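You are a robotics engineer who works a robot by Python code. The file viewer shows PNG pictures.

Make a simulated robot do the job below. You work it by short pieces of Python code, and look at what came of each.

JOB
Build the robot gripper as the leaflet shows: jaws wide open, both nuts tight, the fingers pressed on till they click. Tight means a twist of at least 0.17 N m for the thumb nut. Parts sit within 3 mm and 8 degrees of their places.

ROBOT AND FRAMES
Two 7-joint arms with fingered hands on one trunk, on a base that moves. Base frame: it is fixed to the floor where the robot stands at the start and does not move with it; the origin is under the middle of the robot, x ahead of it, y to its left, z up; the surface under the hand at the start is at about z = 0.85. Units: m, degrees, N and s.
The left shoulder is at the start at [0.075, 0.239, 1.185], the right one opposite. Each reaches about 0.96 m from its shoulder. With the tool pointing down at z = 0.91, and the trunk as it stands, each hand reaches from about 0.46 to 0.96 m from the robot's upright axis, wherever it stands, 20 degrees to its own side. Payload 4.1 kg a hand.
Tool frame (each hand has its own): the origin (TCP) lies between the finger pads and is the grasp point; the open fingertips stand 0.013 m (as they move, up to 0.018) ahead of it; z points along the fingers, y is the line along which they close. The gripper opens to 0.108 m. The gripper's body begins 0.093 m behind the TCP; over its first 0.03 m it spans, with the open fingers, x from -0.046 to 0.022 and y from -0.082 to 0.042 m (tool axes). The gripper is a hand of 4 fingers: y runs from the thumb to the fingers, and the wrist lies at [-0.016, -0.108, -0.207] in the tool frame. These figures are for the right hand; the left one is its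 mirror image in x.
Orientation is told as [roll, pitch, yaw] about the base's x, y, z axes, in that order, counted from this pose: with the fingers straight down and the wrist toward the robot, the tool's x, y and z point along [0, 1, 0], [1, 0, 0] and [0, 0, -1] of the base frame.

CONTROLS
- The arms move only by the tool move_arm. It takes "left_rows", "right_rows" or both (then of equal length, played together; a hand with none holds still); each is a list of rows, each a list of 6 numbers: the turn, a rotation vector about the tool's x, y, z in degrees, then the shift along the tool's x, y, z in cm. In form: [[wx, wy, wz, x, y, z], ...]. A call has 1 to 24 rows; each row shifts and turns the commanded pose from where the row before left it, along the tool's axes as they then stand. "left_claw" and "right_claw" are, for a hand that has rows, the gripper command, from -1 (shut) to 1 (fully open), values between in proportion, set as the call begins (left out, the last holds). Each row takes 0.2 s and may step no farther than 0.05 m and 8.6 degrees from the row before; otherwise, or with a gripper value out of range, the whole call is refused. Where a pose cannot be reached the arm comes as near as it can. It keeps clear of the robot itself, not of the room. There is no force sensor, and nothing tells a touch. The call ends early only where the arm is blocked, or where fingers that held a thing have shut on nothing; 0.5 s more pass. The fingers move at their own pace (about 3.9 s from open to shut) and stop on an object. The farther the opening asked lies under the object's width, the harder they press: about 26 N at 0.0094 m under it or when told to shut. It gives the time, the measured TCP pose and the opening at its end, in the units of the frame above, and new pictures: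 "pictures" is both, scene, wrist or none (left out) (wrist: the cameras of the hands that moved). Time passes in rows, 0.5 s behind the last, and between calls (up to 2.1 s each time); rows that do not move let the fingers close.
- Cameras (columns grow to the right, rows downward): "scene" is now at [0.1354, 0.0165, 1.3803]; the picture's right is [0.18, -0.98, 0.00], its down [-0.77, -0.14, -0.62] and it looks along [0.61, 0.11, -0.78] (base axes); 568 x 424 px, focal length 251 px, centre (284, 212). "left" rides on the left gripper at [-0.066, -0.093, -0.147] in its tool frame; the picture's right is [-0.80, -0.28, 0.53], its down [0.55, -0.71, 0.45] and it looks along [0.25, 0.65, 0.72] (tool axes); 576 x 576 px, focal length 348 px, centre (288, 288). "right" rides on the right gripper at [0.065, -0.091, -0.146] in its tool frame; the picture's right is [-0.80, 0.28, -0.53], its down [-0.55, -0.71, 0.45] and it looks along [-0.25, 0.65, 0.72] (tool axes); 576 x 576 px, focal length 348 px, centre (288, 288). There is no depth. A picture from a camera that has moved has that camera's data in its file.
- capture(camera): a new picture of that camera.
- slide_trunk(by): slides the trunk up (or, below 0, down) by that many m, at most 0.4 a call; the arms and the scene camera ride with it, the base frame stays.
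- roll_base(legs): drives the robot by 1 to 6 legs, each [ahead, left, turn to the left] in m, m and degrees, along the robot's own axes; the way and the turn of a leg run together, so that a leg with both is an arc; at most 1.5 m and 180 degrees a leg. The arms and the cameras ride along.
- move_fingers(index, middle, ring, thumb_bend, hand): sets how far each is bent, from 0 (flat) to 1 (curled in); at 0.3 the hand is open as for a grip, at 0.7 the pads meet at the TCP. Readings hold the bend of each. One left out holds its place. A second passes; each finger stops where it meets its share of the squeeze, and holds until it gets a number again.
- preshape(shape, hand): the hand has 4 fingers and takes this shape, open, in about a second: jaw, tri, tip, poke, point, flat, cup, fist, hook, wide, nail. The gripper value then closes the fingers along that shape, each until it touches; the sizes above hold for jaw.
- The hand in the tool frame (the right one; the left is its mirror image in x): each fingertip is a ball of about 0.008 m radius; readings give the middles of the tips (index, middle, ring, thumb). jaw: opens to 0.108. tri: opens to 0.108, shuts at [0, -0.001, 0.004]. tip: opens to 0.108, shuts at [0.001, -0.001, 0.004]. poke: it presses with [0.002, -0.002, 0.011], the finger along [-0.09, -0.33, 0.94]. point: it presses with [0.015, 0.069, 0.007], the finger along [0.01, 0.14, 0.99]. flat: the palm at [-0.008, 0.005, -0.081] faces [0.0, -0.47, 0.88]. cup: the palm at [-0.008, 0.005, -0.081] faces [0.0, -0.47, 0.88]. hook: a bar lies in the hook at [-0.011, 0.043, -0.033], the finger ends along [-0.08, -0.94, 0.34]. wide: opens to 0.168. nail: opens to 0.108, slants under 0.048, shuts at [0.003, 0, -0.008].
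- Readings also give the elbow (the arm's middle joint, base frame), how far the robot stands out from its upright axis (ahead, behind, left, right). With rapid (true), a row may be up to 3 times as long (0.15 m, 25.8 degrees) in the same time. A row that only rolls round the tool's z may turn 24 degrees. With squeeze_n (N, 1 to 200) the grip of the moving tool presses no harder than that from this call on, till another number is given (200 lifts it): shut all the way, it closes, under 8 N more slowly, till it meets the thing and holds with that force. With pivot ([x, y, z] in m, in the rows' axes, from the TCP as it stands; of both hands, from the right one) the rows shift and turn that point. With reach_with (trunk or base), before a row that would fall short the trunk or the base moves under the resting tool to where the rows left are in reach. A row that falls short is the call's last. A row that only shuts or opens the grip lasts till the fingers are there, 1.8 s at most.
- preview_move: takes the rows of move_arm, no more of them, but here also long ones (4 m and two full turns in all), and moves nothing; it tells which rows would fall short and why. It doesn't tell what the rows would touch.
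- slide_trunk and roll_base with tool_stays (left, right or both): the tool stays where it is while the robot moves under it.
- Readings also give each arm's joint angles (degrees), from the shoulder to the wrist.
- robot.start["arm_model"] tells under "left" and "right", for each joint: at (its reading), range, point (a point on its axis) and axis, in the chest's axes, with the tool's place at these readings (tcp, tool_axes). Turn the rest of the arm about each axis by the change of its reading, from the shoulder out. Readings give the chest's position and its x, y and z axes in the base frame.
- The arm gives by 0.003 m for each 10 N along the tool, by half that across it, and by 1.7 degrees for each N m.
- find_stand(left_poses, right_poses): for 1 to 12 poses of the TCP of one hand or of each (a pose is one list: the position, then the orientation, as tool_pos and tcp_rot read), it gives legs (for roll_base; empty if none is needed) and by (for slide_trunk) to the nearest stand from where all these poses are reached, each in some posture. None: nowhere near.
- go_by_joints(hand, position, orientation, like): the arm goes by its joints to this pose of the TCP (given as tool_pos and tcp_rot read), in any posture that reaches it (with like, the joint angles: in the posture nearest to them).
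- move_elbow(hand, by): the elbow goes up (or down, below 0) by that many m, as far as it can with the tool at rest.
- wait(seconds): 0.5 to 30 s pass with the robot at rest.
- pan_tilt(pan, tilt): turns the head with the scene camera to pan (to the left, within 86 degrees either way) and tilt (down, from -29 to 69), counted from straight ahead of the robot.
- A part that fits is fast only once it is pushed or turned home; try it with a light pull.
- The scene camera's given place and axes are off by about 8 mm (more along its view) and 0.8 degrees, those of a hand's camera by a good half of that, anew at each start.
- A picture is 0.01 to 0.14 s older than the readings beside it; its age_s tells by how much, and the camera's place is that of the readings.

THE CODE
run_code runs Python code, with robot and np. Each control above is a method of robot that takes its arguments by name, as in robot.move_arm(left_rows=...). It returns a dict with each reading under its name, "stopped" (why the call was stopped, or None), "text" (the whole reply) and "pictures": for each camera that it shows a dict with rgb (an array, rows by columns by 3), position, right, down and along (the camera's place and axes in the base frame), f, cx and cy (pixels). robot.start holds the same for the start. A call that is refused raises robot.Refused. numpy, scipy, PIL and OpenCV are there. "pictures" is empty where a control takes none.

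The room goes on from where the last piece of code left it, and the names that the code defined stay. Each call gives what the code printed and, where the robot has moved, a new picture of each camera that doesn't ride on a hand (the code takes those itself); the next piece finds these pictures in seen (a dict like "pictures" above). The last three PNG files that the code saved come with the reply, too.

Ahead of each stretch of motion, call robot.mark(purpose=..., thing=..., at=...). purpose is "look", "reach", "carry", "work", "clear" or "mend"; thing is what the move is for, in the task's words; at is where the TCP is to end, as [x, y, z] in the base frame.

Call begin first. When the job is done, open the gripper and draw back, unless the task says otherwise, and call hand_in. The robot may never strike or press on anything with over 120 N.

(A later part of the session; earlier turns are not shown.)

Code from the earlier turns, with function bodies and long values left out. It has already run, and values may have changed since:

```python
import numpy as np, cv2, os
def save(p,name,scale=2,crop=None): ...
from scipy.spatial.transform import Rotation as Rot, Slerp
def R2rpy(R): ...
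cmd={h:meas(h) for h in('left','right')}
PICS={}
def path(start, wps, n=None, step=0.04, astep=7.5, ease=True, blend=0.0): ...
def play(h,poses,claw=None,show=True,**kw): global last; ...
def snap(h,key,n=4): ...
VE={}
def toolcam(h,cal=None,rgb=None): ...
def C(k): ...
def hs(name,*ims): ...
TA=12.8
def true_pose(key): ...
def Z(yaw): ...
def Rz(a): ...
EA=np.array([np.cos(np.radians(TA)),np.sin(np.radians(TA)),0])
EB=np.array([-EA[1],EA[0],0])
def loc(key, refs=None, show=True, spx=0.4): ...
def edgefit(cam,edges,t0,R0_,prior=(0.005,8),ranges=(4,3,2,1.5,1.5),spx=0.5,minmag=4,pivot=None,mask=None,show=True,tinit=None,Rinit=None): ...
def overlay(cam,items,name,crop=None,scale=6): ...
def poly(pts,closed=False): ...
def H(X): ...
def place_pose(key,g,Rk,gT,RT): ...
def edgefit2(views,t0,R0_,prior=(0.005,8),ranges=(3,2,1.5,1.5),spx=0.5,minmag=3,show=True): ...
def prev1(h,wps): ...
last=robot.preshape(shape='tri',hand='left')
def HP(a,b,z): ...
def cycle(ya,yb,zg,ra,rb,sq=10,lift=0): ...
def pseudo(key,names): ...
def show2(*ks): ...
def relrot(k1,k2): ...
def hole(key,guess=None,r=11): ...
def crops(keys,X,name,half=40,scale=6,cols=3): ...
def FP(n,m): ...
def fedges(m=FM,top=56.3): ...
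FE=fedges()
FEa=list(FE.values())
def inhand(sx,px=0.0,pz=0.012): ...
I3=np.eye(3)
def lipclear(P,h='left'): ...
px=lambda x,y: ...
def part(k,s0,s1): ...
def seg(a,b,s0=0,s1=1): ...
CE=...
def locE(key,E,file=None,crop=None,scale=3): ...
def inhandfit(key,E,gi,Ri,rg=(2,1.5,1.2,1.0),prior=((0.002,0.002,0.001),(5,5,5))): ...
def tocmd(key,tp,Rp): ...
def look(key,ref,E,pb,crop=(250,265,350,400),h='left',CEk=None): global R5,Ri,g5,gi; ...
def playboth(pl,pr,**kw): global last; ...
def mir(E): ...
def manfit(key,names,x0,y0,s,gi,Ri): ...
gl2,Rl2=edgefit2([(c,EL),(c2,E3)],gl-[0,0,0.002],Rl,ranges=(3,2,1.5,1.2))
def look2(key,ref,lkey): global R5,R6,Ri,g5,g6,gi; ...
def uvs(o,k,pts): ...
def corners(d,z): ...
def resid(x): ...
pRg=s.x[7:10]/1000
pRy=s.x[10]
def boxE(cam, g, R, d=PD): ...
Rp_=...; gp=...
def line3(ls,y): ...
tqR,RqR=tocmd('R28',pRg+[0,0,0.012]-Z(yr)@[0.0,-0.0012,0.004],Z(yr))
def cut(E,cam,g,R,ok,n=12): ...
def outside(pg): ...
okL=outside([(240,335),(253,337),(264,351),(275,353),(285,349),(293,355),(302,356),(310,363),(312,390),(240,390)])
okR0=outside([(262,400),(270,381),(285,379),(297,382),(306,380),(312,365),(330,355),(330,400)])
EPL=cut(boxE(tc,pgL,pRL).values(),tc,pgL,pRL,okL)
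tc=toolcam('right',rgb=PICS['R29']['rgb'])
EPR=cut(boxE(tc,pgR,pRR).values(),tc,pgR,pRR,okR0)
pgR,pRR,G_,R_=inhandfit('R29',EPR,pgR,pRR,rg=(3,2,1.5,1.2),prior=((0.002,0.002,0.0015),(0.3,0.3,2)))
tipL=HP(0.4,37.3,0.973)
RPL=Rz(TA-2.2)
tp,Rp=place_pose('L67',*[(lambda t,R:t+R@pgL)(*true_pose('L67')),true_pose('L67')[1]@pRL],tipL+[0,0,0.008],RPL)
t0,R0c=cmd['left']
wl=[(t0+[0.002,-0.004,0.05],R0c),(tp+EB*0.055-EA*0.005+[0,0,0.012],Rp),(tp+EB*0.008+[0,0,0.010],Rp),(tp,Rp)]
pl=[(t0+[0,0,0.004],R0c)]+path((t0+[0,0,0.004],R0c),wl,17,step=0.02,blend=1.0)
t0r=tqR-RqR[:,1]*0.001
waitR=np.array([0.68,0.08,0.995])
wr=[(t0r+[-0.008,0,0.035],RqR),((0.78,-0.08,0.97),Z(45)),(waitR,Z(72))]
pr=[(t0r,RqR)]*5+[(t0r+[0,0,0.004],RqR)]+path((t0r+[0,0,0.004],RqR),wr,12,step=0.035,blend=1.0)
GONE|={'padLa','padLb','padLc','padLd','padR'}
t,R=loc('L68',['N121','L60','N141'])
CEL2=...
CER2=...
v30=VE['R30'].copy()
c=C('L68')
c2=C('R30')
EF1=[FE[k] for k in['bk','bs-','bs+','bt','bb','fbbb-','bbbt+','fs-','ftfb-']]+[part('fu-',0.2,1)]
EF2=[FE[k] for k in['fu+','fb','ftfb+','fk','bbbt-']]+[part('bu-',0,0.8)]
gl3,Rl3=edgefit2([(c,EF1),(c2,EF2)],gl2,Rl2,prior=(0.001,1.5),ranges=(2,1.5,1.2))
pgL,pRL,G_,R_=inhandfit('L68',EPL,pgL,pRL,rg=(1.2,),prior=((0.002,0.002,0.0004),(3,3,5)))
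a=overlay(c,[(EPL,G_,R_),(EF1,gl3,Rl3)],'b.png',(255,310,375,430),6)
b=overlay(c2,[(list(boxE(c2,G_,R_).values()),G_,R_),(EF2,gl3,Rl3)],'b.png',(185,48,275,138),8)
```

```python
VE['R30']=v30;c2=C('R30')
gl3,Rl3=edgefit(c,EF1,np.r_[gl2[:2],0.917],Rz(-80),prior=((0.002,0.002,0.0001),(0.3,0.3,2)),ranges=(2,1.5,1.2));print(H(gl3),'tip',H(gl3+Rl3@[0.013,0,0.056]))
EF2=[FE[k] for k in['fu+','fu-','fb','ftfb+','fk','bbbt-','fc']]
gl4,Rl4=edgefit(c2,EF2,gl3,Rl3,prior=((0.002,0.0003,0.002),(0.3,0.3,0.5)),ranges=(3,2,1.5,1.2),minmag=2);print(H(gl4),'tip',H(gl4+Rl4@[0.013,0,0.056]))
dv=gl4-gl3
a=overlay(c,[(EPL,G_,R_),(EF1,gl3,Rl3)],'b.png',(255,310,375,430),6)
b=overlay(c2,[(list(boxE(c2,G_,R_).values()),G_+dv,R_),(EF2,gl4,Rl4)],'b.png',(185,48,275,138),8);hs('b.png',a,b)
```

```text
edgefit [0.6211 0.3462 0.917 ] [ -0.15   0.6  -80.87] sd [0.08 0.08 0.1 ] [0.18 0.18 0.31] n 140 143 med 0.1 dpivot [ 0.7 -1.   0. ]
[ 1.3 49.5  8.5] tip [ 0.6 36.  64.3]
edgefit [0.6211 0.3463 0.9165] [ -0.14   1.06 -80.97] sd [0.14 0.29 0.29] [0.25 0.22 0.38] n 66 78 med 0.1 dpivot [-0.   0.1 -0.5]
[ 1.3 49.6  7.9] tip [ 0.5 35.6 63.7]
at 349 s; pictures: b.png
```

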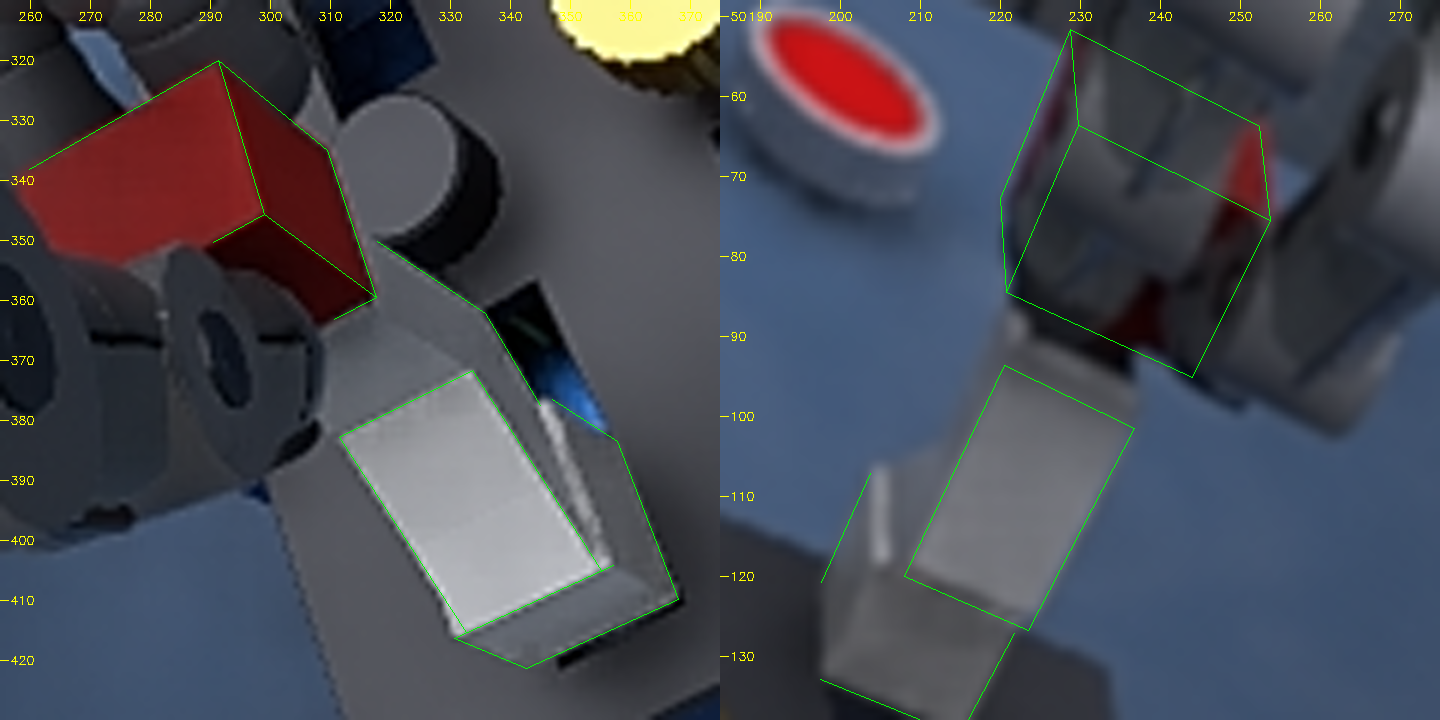

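```python
t1,R1=tocmd('L68',*place_pose('L68',G_,R_,HP(0.5,36.1,0.976),Rz(9.6)))
print(t1-cmd['left'][0],R2rpy(R1))
play('left',[(t1,R1)]+[(t1-[0,0,dz],R1) for dz in (0.0015,0.0035,0.006,0.009)])
pseudo('L68',['boltNL','boltNR','boltFL','cNL','cFL','cNR','nutN']);pseudo('R30',['boltNL','boltNR','boltFR','cNL','cFR','cNR','nutN','red'])
def lookL(key,rkey):
    global pgL,pRL,G_,R_
    snap('left',key,8);loc(key,['L68']);c=C(key);snap('right',rkey,8);loc(rkey,['R30'],show=False);c2=C(rkey)
    pgL,pRL,G_,R_=inhandfit(key,EPL,pgL,pRL,rg=(4,3,2,1.5,1.2),prior=((0.002,0.002,0.0008),(3,3,5)))
    g,Rr=edgefit(c,EF1[:-1],gl3,Rl3,prior=((0.002,0.002,0.0001),(0.3,0.3,2)),ranges=(3,2,1.5,1.2));print('finger',H(g))
    a=overlay(c,[(EPL,G_,R_),(EF1[:-1],g,Rr)],'b.png',(255,310,375,430),6)
    b=overlay(c2,[(list(boxE(c2,G_,R_).values()),G_,R_)],'b.png',(185,58,275,148),8);hs('b.png',a,b)
lookL('L69','R31')
```

```text
[ 0.001   0.0001 -0.0056] [ -1.8167  -2.773  -77.0825]
t=350.9 stopped=None
 left pos [0.6234, 0.3322, 0.9835] rot [-1.7, -2.7, -77.2] gap 0.0109 q [88.2, 78.8, -92.3, 95.1, 139.3, -53.5, -61.2] err(mm) [-1.1 -0.7  1.5]
   tips [[-0.0095, 0.0111, 0.0043], [0.0099, 0.0128, 0.004], [0.027, -0.0042, -0.071], [-0.0005, -0.0159, 0.004]] elbow [0.3022, 0.5462, 1.2923]
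 chest [0.006, 0.002, 1.1862]
L69 {'boltNL': (-0.3, 0.6, 0.97), 'boltNR': (-0.9, 0.5, 0.96), 'boltFL': (0.4, 0.9, 0.98), 'cNL': (-0.0, 1.7, 0.94), 'cFL': (0.5, 1.8, 0.97), 'cNR': (-0.9, 1.2, 0.97), 'nutN': (-0.4, 1.5, 0.99)}
L69 pose [0.6239 0.3319 0.9827] [ -1.67  -2.75 -77.37] minus cmd [-0.6 -1.   0.7] n 7 max 0.7
R31 {'boltNL': (0.5, 0.2, 0.99), 'boltNR': (0.3, 0.3, 0.99), 'boltFR': (0.1, 0.0, 0.99), 'cNL': (0.4, 0.3, 1.0), 'cFR': (0.0, 0.4, 0.94), 'cNR': (0.4, 0.3, 0.93), 'nutN': (0.3, 0.3, 0.99), 'red': (0.5, 0.2, 1.0)}
edgefit [-0.     -0.0025  0.0155] [-178.96    0.77    2.7 ] sd [0.23 0.47 0.61] [0.55 0.28 0.36] n 82 85 med 0.09 dpivot [ 0.1 -0.1  0.1]
part [ 0.4 36.7] z 0.9671 tilt to a,b [0.9 1.7] yaw 9.9
edgefit [0.621  0.3463 0.9171] [ -0.32   0.55 -80.85] sd [0.08 0.08 0.1 ] [0.19 0.17 0.3 ] n 130 142 med 0.09 dpivot [-0.1  0.1  0. ]
finger [ 1.2 49.6  8.5]
at 351 s; pictures: scene, b.png
```

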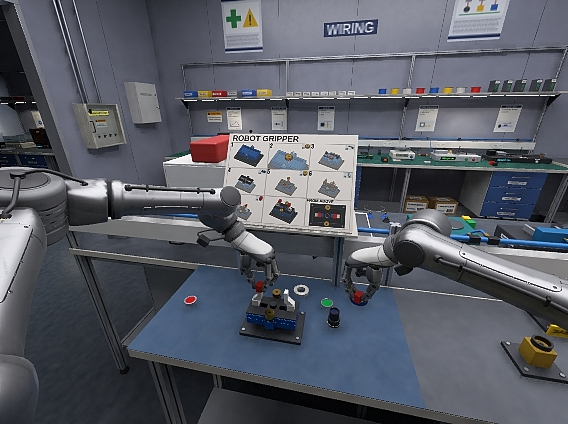

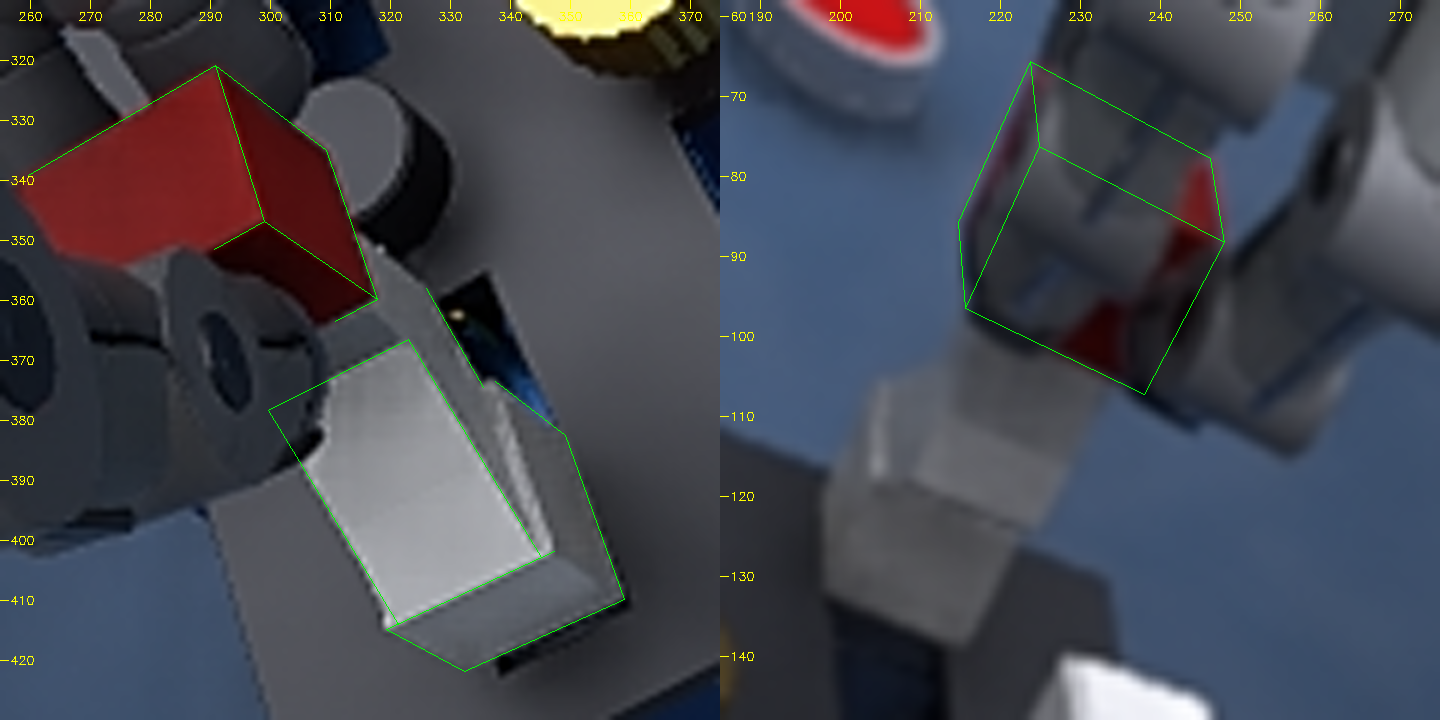

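```python
t1,R1=tocmd('L69',*place_pose('L69',G_+R_@[0,0,0.008],Slerp([0,1],Rot.from_matrix([R_,Rz(9.9)]))(0.3).as_matrix(),HP(0.6,37.4,0.9751),Rz(12.3)))
print(t1-cmd['left'][0],R2rpy(R1))
robot.mark(purpose='work',thing='left red pad: press home',at=[float(x) for x in t1-[0,0,0.011]])
play('left',path(cmd['left'],[(t1-[0,0,0.009],R1),(t1-[0,0,0.0155],R1)],7,step=0.003))
EF1b=EF1;EF1=[FE[k] for k in['bt','bb','fbbb-','bbbt+','fs-','ftfb-']]+[part('bs-',0,0.8),part('bs+',0,0.5),None]
lookL('L70','R32')
```

```text
[ 0.      0.0004 -0.0001] [ -1.2154  -1.5539 -74.7047]
t=352.8 stopped=None
 left pos [0.6245, 0.3325, 0.9731] rot [-0.7, -1.4, -74.6] gap 0.0114 q [89.8, 78.7, -96.1, 96.9, 137.5, -49.3, -58.8] err(mm) [-0.1 -0.8  6.7]
   tips [[-0.0095, 0.0111, 0.0043], [0.0104, 0.0116, 0.0037], [0.027, -0.0042, -0.071], [-0.0005, -0.0159, 0.004]] elbow [0.3012, 0.5418, 1.2967]
 chest [0.0048, 0.0007, 1.183]
L70 {'boltNL': (-0.2, 0.3, 0.98), 'boltNR': (-0.4, 0.5, 0.95), 'boltFL': (0.6, 0.5, 0.98), 'cNL': (0.3, 1.2, 0.93), 'cFL': (0.9, 1.2, 0.96), 'cNR': (-0.6, 1.3, 0.97), 'nutN': (-0.2, 1.5, 0.99)}
L70 pose [0.6244 0.3319 0.9712] [ -0.7   -1.43 -74.92] minus cmd [-0.1 -1.4  4.8] n 7 max 0.6
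R32 {'boltNL': (0.2, 1.0, 0.98), 'boltNR': (0.2, 1.1, 0.99), 'boltFR': (-0.2, 0.8, 0.99), 'cNL': (0.2, 1.4, 0.99), 'cFR': (-0.1, 1.1, 0.97), 'cNR': (0.2, 1.2, 0.93), 'nutN': (-0.2, 1.3, 0.99), 'red': (-0.3, 0.8, 1.0)}
edgefit [ 0.0001 -0.0022  0.015 ] [-177.91    0.45    3.24] sd [0.23 0.47 0.61] [0.55 0.29 0.38] n 84 86 med 0.11 dpivot [ 0.1  0.3 -0.4]
part [ 1.2 36.6] z 0.9561 tilt to a,b [ 0.2 -0.6] yaw 11.8
edgefit [0.621  0.3467 0.917 ] [ -0.42   0.59 -80.11] sd [0.08 0.07 0.1 ] [0.21 0.19 0.3 ] n 112 113 med 0.1 dpivot [-0.1  0.5  0. ]
finger [ 1.3 50.   8.5]
at 353 s; pictures: scene, b.png
```

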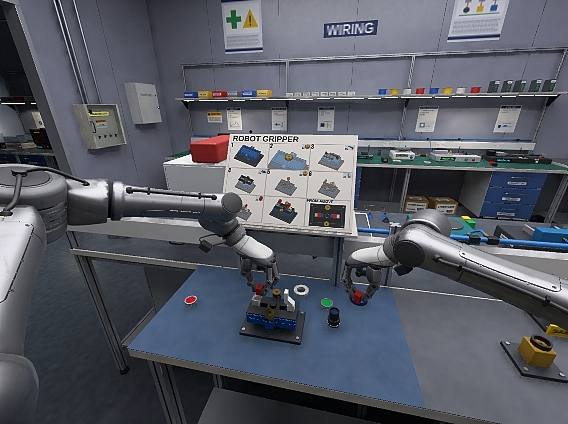

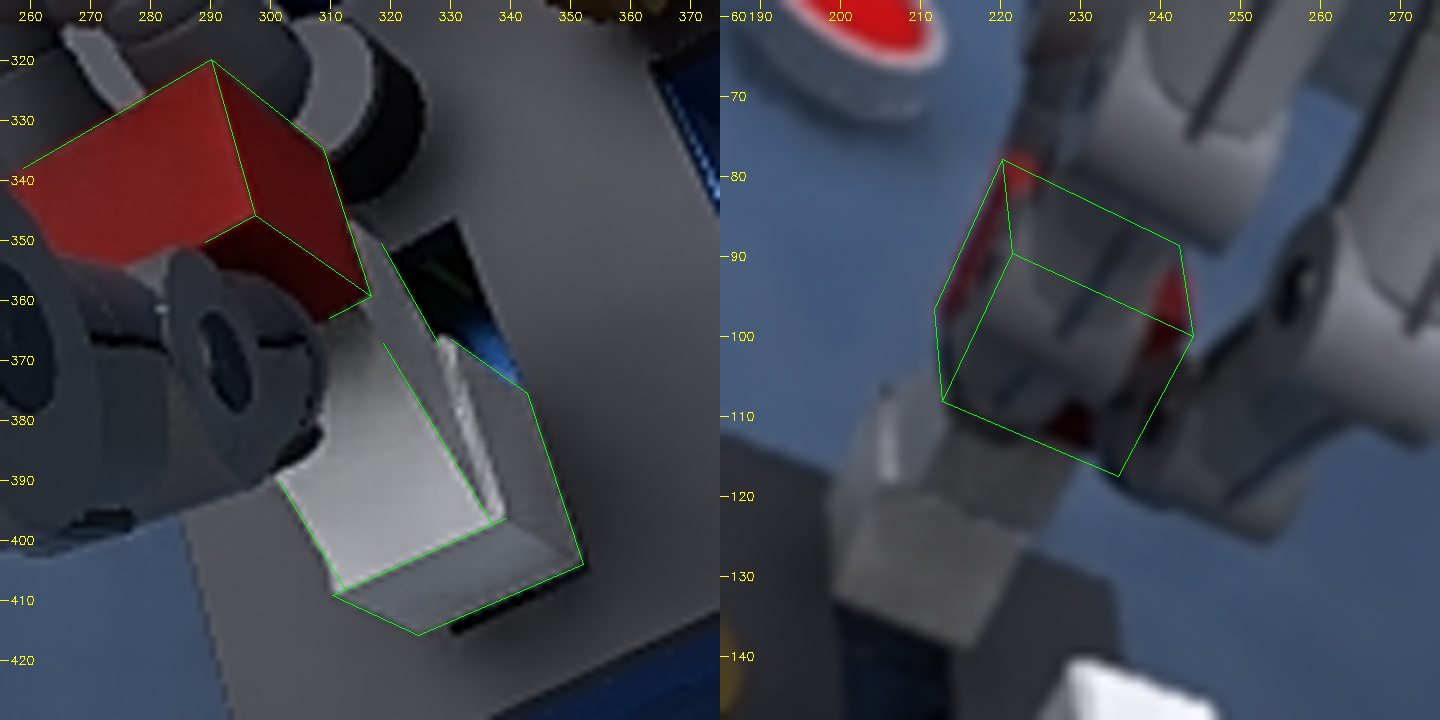

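```python
play('left',[(t1-[0,0,dz],R1) for dz in (0.012,0.0095,0.0085)])
lookL('L71','R33')
```

```text
t=353.9 stopped=None
 left pos [0.6236, 0.3323, 0.9741] rot [-0.8, -1.3, -74.8] gap 0.0105 q [90.1, 79.1, -95.9, 97.3, 137.4, -49.6, -58.3] err(mm) [-1.  -1.   0.7]
   tips [[-0.0095, 0.0111, 0.0043], [0.0104, 0.0133, 0.0046], [0.027, -0.0042, -0.071], [-0.0005, -0.0159, 0.004]] elbow [0.3008, 0.5414, 1.2988]
 chest [0.0052, 0.0013, 1.1839]
L71 {'boltNL': (0.9, -2.2, 0.97), 'boltNR': (0.1, -1.3, 0.94), 'boltFL': (1.4, -1.7, 0.98), 'cNL': (1.5, -1.7, 0.93), 'cFL': (1.6, -1.3, 0.97), 'cNR': (0.2, -1.0, 0.98), 'nutN': (0.8, -1.3, 0.98)}
L71 pose [0.6238 0.3323 0.9741] [ -0.76  -1.25 -74.88] minus cmd [-0.7 -0.9  0.7] n 7 max 0.5
R33 {'boltNL': (-0.0, -0.2, 0.97), 'boltNR': (-0.1, -0.0, 0.99), 'boltFR': (-0.2, -0.4, 0.99), 'cNL': (-0.1, 0.1, 1.0), 'cFR': (-0.3, -0.2, 0.97), 'cNR': (0.3, -0.1, 0.93), 'nutN': (-0.2, -0.0, 0.99), 'red': (0.0, 0.2, 1.0)}
edgefit [-0.0002 -0.0024  0.0153] [-178.43   -0.08    2.89] sd [0.22 0.46 0.6 ] [0.56 0.3  0.39] n 82 85 med 0.11 dpivot [-0.3 -0.2  0.3]
part [ 0.4 37.4] z 0.9587 tilt to a,b [ 0.8 -0.3] yaw 12.2
edgefit [0.6209 0.3466 0.917 ] [ -0.28   0.48 -79.95] sd [0.08 0.07 0.1 ] [0.21 0.19 0.31] n 108 111 med 0.1 dpivot [-0.2  0.4  0. ]
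finger [ 1.2 49.9  8.5]
at 354 s; pictures: scene, b.png
```

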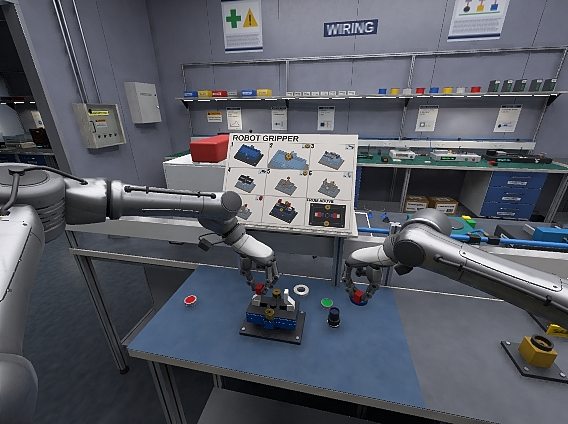

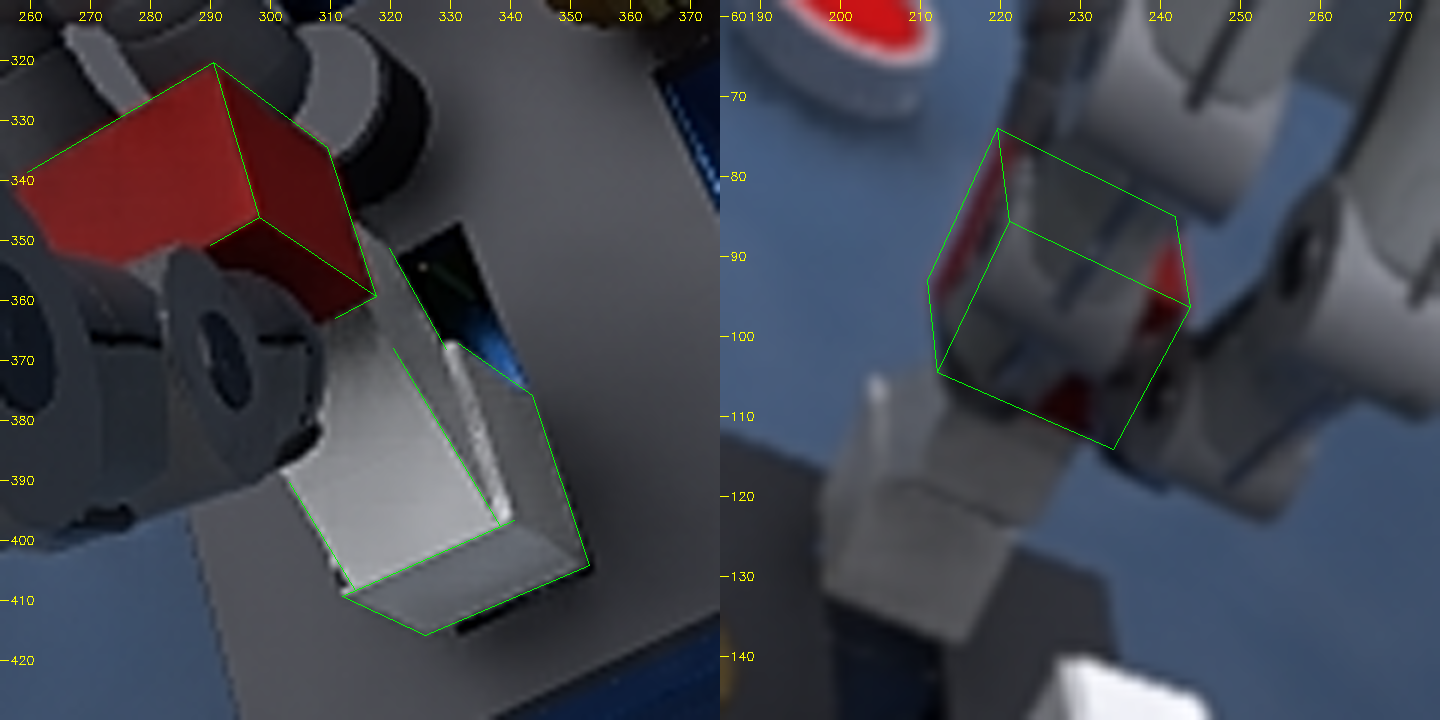

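```python
t2,R2c=tocmd('L71',*place_pose('L71',G_,R_,HP(0.6,36.9,0.9587),Rz(-1.3)@R_))
print(t2-cmd['left'][0],R2rpy(R2c))
robot.mark(purpose='mend',thing='left red pad: lift clear and press home again',at=[float(x) for x in t2-[0,0,0.003]])
play('left',[(t2+[0,0,dz],R2c) for dz in (0.004,0.011,0.0175,0.018,0.016,0.013,0.010,0.007)])
lookL('L72','R34')
```

```text
[ 0.0003 -0.0005 -0.    ] [ -1.2154  -1.5539 -76.0047]
t=356.0 stopped=None
 left pos [0.6249, 0.3323, 0.9814] rot [-0.9, -1.4, -76.1] gap 0.0102 q [89.7, 78.8, -94.3, 96.3, 137.7, -51.9, -59.1] err(mm) [ 0.  -0.5  1. ]
   tips [[-0.011, 0.0117, 0.0049], [0.0104, 0.0133, 0.0046], [0.027, -0.0042, -0.071], [-0.0005, -0.0159, 0.004]] elbow [0.3023, 0.5429, 1.2981]
 chest [0.0049, 0.0013, 1.184]
L72 {'boltNL': (0.5, -1.1, 0.97), 'boltNR': (-0.3, -0.8, 0.97), 'boltFL': (0.7, -0.8, 0.99), 'cNL': (0.7, -0.7, 0.92), 'cFL': (1.2, -0.5, 0.96), 'cNR': (-0.0, -0.4, 0.98), 'nutN': (0.5, -0.6, 0.99)}
L72 pose [0.6249 0.332  0.9816] [ -0.94  -1.37 -76.24] minus cmd [ 0.1 -0.8  1.2] n 7 max 0.6
R34 {'boltNL': (-0.1, -0.1, 0.99), 'boltNR': (-0.1, -0.2, 0.99), 'boltFR': (-0.2, -0.4, 0.99), 'cNL': (-0.2, -0.0, 1.0), 'cFR': (-0.5, -0.1, 0.94), 'cNR': (-0.0, -0.2, 0.92), 'nutN': (-0.2, -0.1, 0.99), 'red': (-0.5, -0.2, 1.0)}
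edgefit [-0.0006 -0.0026  0.0154] [-178.6    -0.5     3.53] sd [0.22 0.46 0.61] [0.54 0.28 0.37] n 84 86 med 0.1 dpivot [-0.3 -0.2  0.1]
part [ 1. 37.] z 0.9662 tilt to a,b [ 1.4 -0. ] yaw 10.2
edgefit [0.6211 0.3465 0.917 ] [ -0.51   0.59 -80.08] sd [0.08 0.07 0.1 ] [0.21 0.19 0.31] n 104 107 med 0.1 dpivot [-0.   0.3  0. ]
finger [ 1.4 49.8  8.5]
at 356 s; pictures: scene, b.png
```

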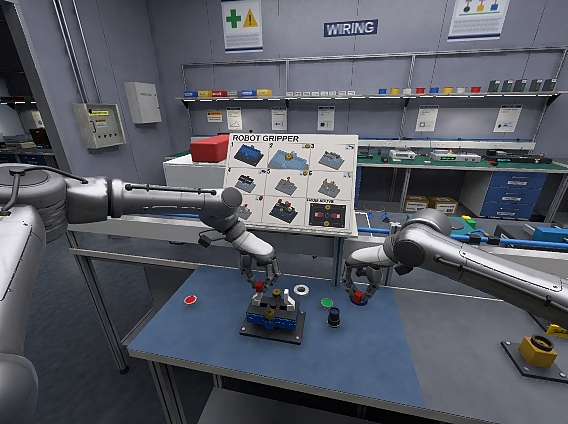

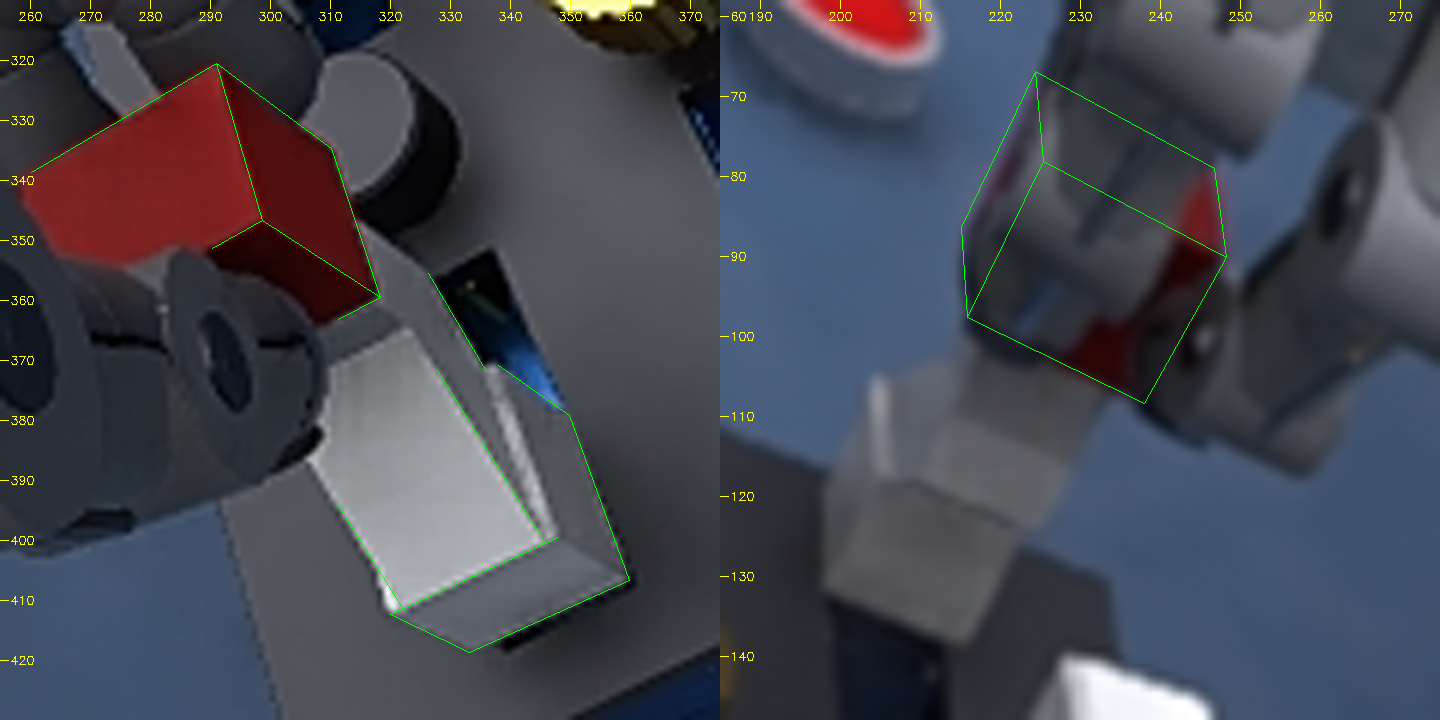

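```python
robot.mark(purpose='work',thing='left red pad: press home',at=[float(x) for x in t2-[0,0,0.003]])
t2=t2-EA*0.0003+EB*0.0004
play('left',[(t2+[0,0,dz],R2c) for dz in (0.005,0.002,-0.001,-0.004,-0.007,-0.009,-0.0105)],claw=-1,squeeze_n=20)
lookL('L73','R35')
for k in ['L69','L70','L71','L72','L73']:
    g,Rr=edgefit(C(k),EF1[:-1],gl3,Rl3,prior=((0.002,0.002,0.0001),(3,3,3)),ranges=(3,2,1.5,1.2),show=False);print(k,H(g),np.degrees([Rr[:,2]@EA,Rr[:,2]@EB]).round(1),np.degrees(np.arctan2(Rr[1,0],Rr[0,0])).round(1))
```

```text
t=357.9 stopped=None
 left pos [0.6248, 0.3333, 0.9713] rot [-0.7, -1.5, -76.2] gap 0.0113 q [88.1, 78.4, -93.8, 96.0, 137.2, -50.9, -59.8] err(mm) [0.3 0.2 8.4]
   tips [[-0.0099, 0.0111, 0.0037], [0.0093, 0.0115, 0.003], [0.027, -0.0042, -0.071], [0.0004, -0.015, 0.0034]] elbow [0.3025, 0.5391, 1.2917]
 chest [0.0034, 0.0009, 1.1845]
L73 {'boltNL': (-1.6, -0.6, 0.97), 'boltNR': (-1.5, 0.1, 0.97), 'boltFL': (-0.6, -0.3, 0.98), 'cNL': (-1.3, -0.0, 0.93), 'cFL': (-0.6, 0.0, 0.97), 'cNR': (-1.6, 0.7, 0.96), 'nutN': (-1.3, 0.3, 0.98)}
L73 pose [0.6249 0.3318 0.9709] [ -0.67  -1.32 -76.18] minus cmd [ 0.4 -1.3  8. ] n 7 max 0.6
R35 {'boltNL': (-1.2, -0.5, 0.99), 'boltNR': (-1.2, -0.6, 1.0), 'boltFR': (-1.3, -0.6, 0.99), 'cNL': (-1.3, -0.4, 1.0), 'cFR': (-1.7, -0.6, 0.98), 'cNR': (-1.6, -0.6, 0.97), 'nutN': (-1.6, -0.5, 0.99), 'red': (-0.7, -0.3, 1.0)}
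edgefit [-0.0003 -0.002   0.0148] [-177.69    0.2     3.76] sd [0.23 0.48 0.62] [0.57 0.3  0.39] n 79 85 med 0.12 dpivot [ 0.3  0.6 -0.6]
part [ 1.3 36.3] z 0.956 tilt to a,b [ 0.3 -1. ] yaw 10.0
edgefit [0.621  0.3465 0.9171] [ -0.5    0.7  -80.02] sd [0.08 0.08 0.1 ] [0.21 0.19 0.29] n 114 114 med 0.1 dpivot [-0.1  0.2  0. ]
finger [ 1.2 49.8  8.5]
L69 [ 1.2 49.6  8.5] [ 0.4 -0.5] -80.9
L70 [ 1.2 50.   8.4] [ 0.6 -0.6] -80.1
L71 [ 1.1 49.9  8.5] [ 0.3 -0.4] -80.0
L72 [ 1.3 49.8  8.5] [ 0.7 -0.7] -80.1
L73 [ 1.2 49.8  8.5] [ 0.7 -0.9] -80.1
at 358 s; pictures: scene, b.png
```

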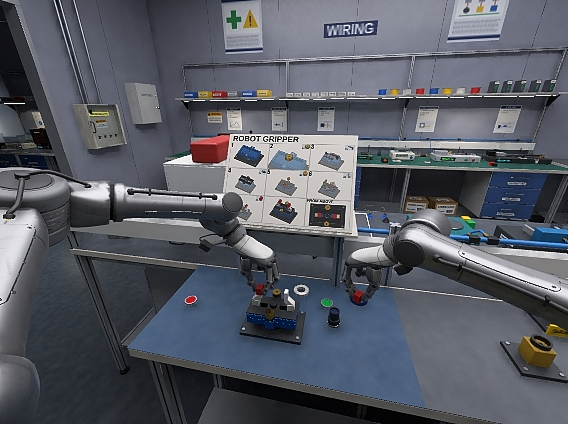

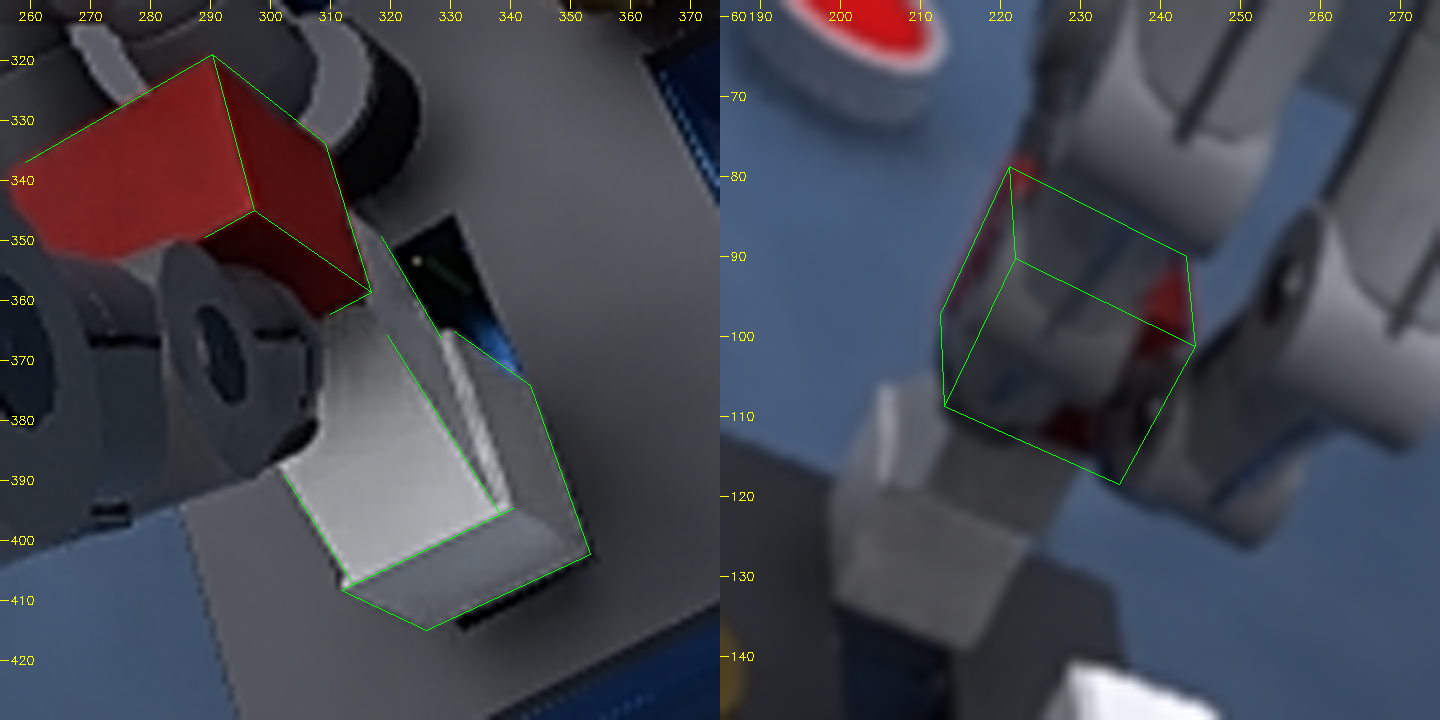

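```python
play('left',[(t2+[0,0,dz],R2c) for dz in (-0.006,-0.003,-0.0014)])
lookL('L74','R36')
ims=[]
for k in ['R35','R36','R33']:
    c2=C(k);ims.append(overlay(c2,[([FE[k] for k in ['fb','fk']],gl3+[0,0,0.0015],Rl3),(poly([(-11,-8,0),(11,-8,0)]),HP(1,36.5,0.957),Rz(10))],'a.png',(195,85,250,145),8))
hs('a.png',*ims)
```

```text
t=359.0 stopped=None
 left pos [0.6239, 0.3328, 0.9727] rot [-1.0, -1.4, -76.1] gap 0.0108 q [88.4, 78.7, -93.6, 96.5, 137.1, -51.2, -59.3] err(mm) [-0.6 -0.3  0.7]
   tips [[-0.0099, 0.0111, 0.0037], [0.0093, 0.0115, 0.003], [0.027, -0.0042, -0.071], [0.0004, -0.015, 0.0034]] elbow [0.3014, 0.5442, 1.2932]
 chest [0.0062, 0.002, 1.1831]
L74 {'boltNL': (-1.0, -1.4, 0.97), 'boltNR': (-1.3, -1.2, 0.97), 'boltFL': (-0.6, -0.8, 0.98), 'cNL': (-0.7, -1.0, 0.92), 'cFL': (-0.6, -0.5, 0.96), 'cNR': (-1.5, -0.8, 0.97), 'nutN': (-1.2, -1.0, 0.99)}
L74 pose [0.6245 0.3326 0.9728] [ -0.94  -1.32 -76.19] minus cmd [ 0.  -0.5  0.8] n 7 max 0.6
R36 {'boltNL': (0.9, 1.4, 0.99), 'boltNR': (0.9, 1.2, 0.99), 'boltFR': (0.6, 0.7, 0.99), 'cNL': (0.7, 1.7, 1.0), 'cFR': (0.1, 1.3, 0.91), 'cNR': (1.2, 1.4, 0.92), 'nutN': (0.7, 1.7, 0.98), 'red': (0.7, 1.5, 1.0)}
edgefit [-0.0006 -0.0025  0.0149] [-177.89    0.5     3.81] sd [0.22 0.44 0.59] [0.53 0.29 0.38] n 81 85 med 0.11 dpivot [-0.3 -0.5  0.1]
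part [ 0.8 37.6] z 0.9578 tilt to a,b [ 0.3 -0.7] yaw 10.0
edgefit [0.621  0.3466 0.917 ] [ -0.46   0.61 -80.16] sd [0.08 0.07 0.1 ] [0.21 0.19 0.31] n 106 112 med 0.1 dpivot [-0.1  0.4  0. ]
finger [ 1.3 49.9  8.5]
at 359 s; pictures: scene, b.png, a.png
```

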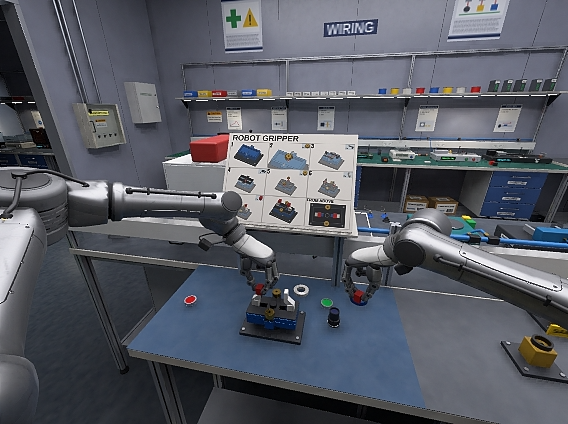

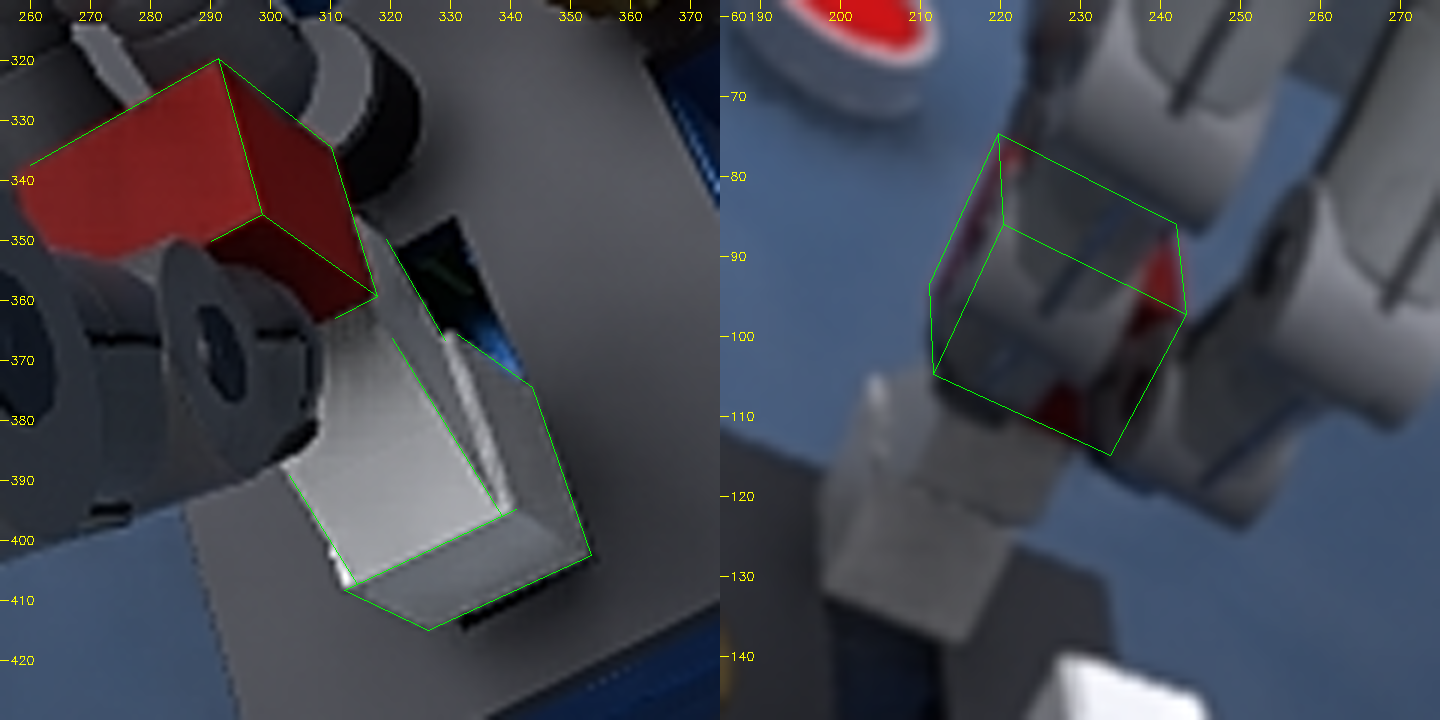

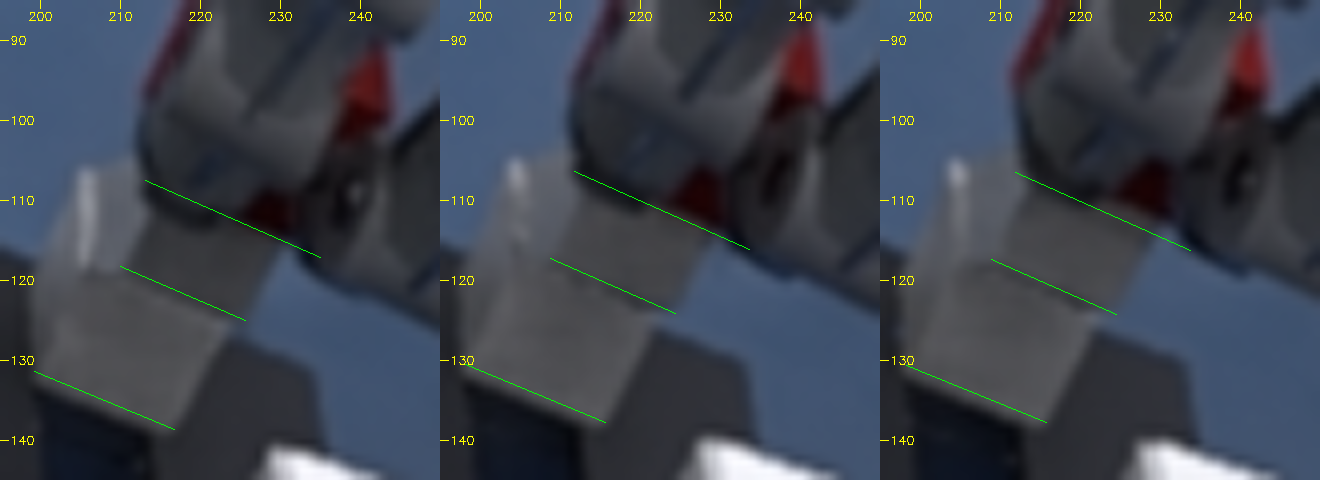

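```python
ts=t2+[0,0,-0.0035]-EB*0.0003
play('left',[(ts,R2c)],show=False)
robot.mark(purpose='reach',thing='left white finger: check the click with a light pull',at=[float(x) for x in PICS['L59']['cmd'][0]-[0,0,0.003]])
play('left',[(ts,R2c)]*2,claw=2*0.05/0.108-1)
assert last['left_finger_gap']>0.042
tf,Rf=PICS['L59']['cmd'];Rf=Rz(-5)@Rf;tf=tf-[0,0,0.003]
wps=[(ts+EB*0.006+[0,0,0.004],Z(0)),(tf+EB*0.003+[0,0,0.012],Rf),(tf,Rf)]
P=path(cmd['left'],wps,step=0.015,astep=8,blend=0.8)
# room between hand and pad or finger along the way
def boxd(X,g,R,lo,hi):
    p=R.T@(X-g);return np.linalg.norm(np.maximum(0,np.maximum(np.array(lo)-p,p-np.array(hi))))
tp_=np.array(last['left_fingertips'])
SP=[(tp_[0],.008),(tp_[1],.008),(tp_[2],.008),(tp_[3],.008),(tp_[0]+[-.002,.005,-.02],.010),(tp_[1]+[0,.005,-.02],.010),(tp_[0]+[-.004,.005,-.045],.011),(tp_[1]+[0,.005,-.045],.011),(tp_[3]+[0,-.006,-.022],.011),((0.028,0.008,-0.045),.01),((0.028,0.03,-0.035),.011)]
B=[(HP(0.8,36.8,0.957),Rz(10),(-.0111,-.0082,0),(.0111,.0082,.0202)),(gl3,Rl3,(-.0093,-.0095,0),(.018,.0095,.036)),(HP(0,-37,0.94),Rz(TA),(-.008,-.005,0),(.008,.005,.034)),(HP(40,0,0.914),I3,(-.013,-.013,0),(.013,.013,.02)),(HP(-40,0,0.914),I3,(-.013,-.013,0),(.013,.013,.02))]
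cl=[min(boxd(t+R@np.array(p),*b)-r for p,r in SP for b in B) for t,R in P];print(len(P),np.round(cl,3),lipclear(P).min())
prev1('left',wps)
assert min(cl)>0.005
play('left',P)
snap('left','L75',8);loc('L75',['L59'],show=False);t,R=locE('L75',[CE[i] for i in(1,3,4,6,7,8,9)]+[seg('cNR','cFR',0,0.3)]);c=C('L75')
overlay(c,[(FEa,gl3,Rl3)],'b.png',(235,250,345,410),6);save(c,'a.png',2)
print((((t+np.array(last['left_fingertips'])@R.T)-gl3)@Rl3*1000).round(1))
```

```text
t=361.8 stopped=None
 left pos [0.6247, 0.3336, 0.9715] rot [-1.0, -1.4, -76.1] gap 0.0509 q [88.2, 78.6, -93.6, 96.4, 137.0, -51.1, -59.4] err(mm) [0.2 0.8 1.6]
   tips [[-0.0086, 0.0317, 0.0044], [0.0099, 0.0328, 0.0036], [0.0268, -0.0074, -0.0598], [0.0028, -0.0342, 0.0028]] elbow [0.3013, 0.5435, 1.2893]
 chest [0.0062, 0.0021, 1.1832]
14 [0.01  0.01  0.01  0.011 0.012 0.011 0.01  0.009 0.01  0.011 0.012 0.013 0.014 0.014] 0.084
every row is in reach
t=365.1 stopped=None
 left pos [0.6176, 0.352, 0.9339] rot [-13.1, -2.6, 16.8] gap 0.0509 q [82.3, 87.0, -109.1, 124.8, 29.4, -42.5, 111.1] err(mm) [-1.8  1.3  0. ]
   tips [[-0.0086, 0.0317, 0.0044], [0.0099, 0.0328, 0.0036], [0.0268, -0.0074, -0.0598], [0.0028, -0.0342, 0.0028]] elbow [0.2503, 0.5779, 1.2781]
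 chest [0.0066, 0.0013, 1.1831]
L75 {'s8_17': (-0.7, 1.4, 0.98), 's8_-17': (-0.4, 1.4, 0.98)}
edgefit [0.6305 0.2982 0.9093] [-0.09 -0.05  0.01] sd [0.1  0.04 0.14] [0.12 0.1  0.09] n 157 203 med 0.1 dpivot [-0.4  0.5  0.7]
L75 pose [0.6193 0.3502 0.9325] [-12.99  -2.7   16.68] minus cmd [-0.1 -0.5 -1.4]
[[  0.7  31.5  14.7]
 [-17.4  30.4  11.2]
 [-42.8 -16.3  66.8]
 [ -1.9 -35.2  10.4]]
at 365 s; pictures: scene, b.png, a.png
```

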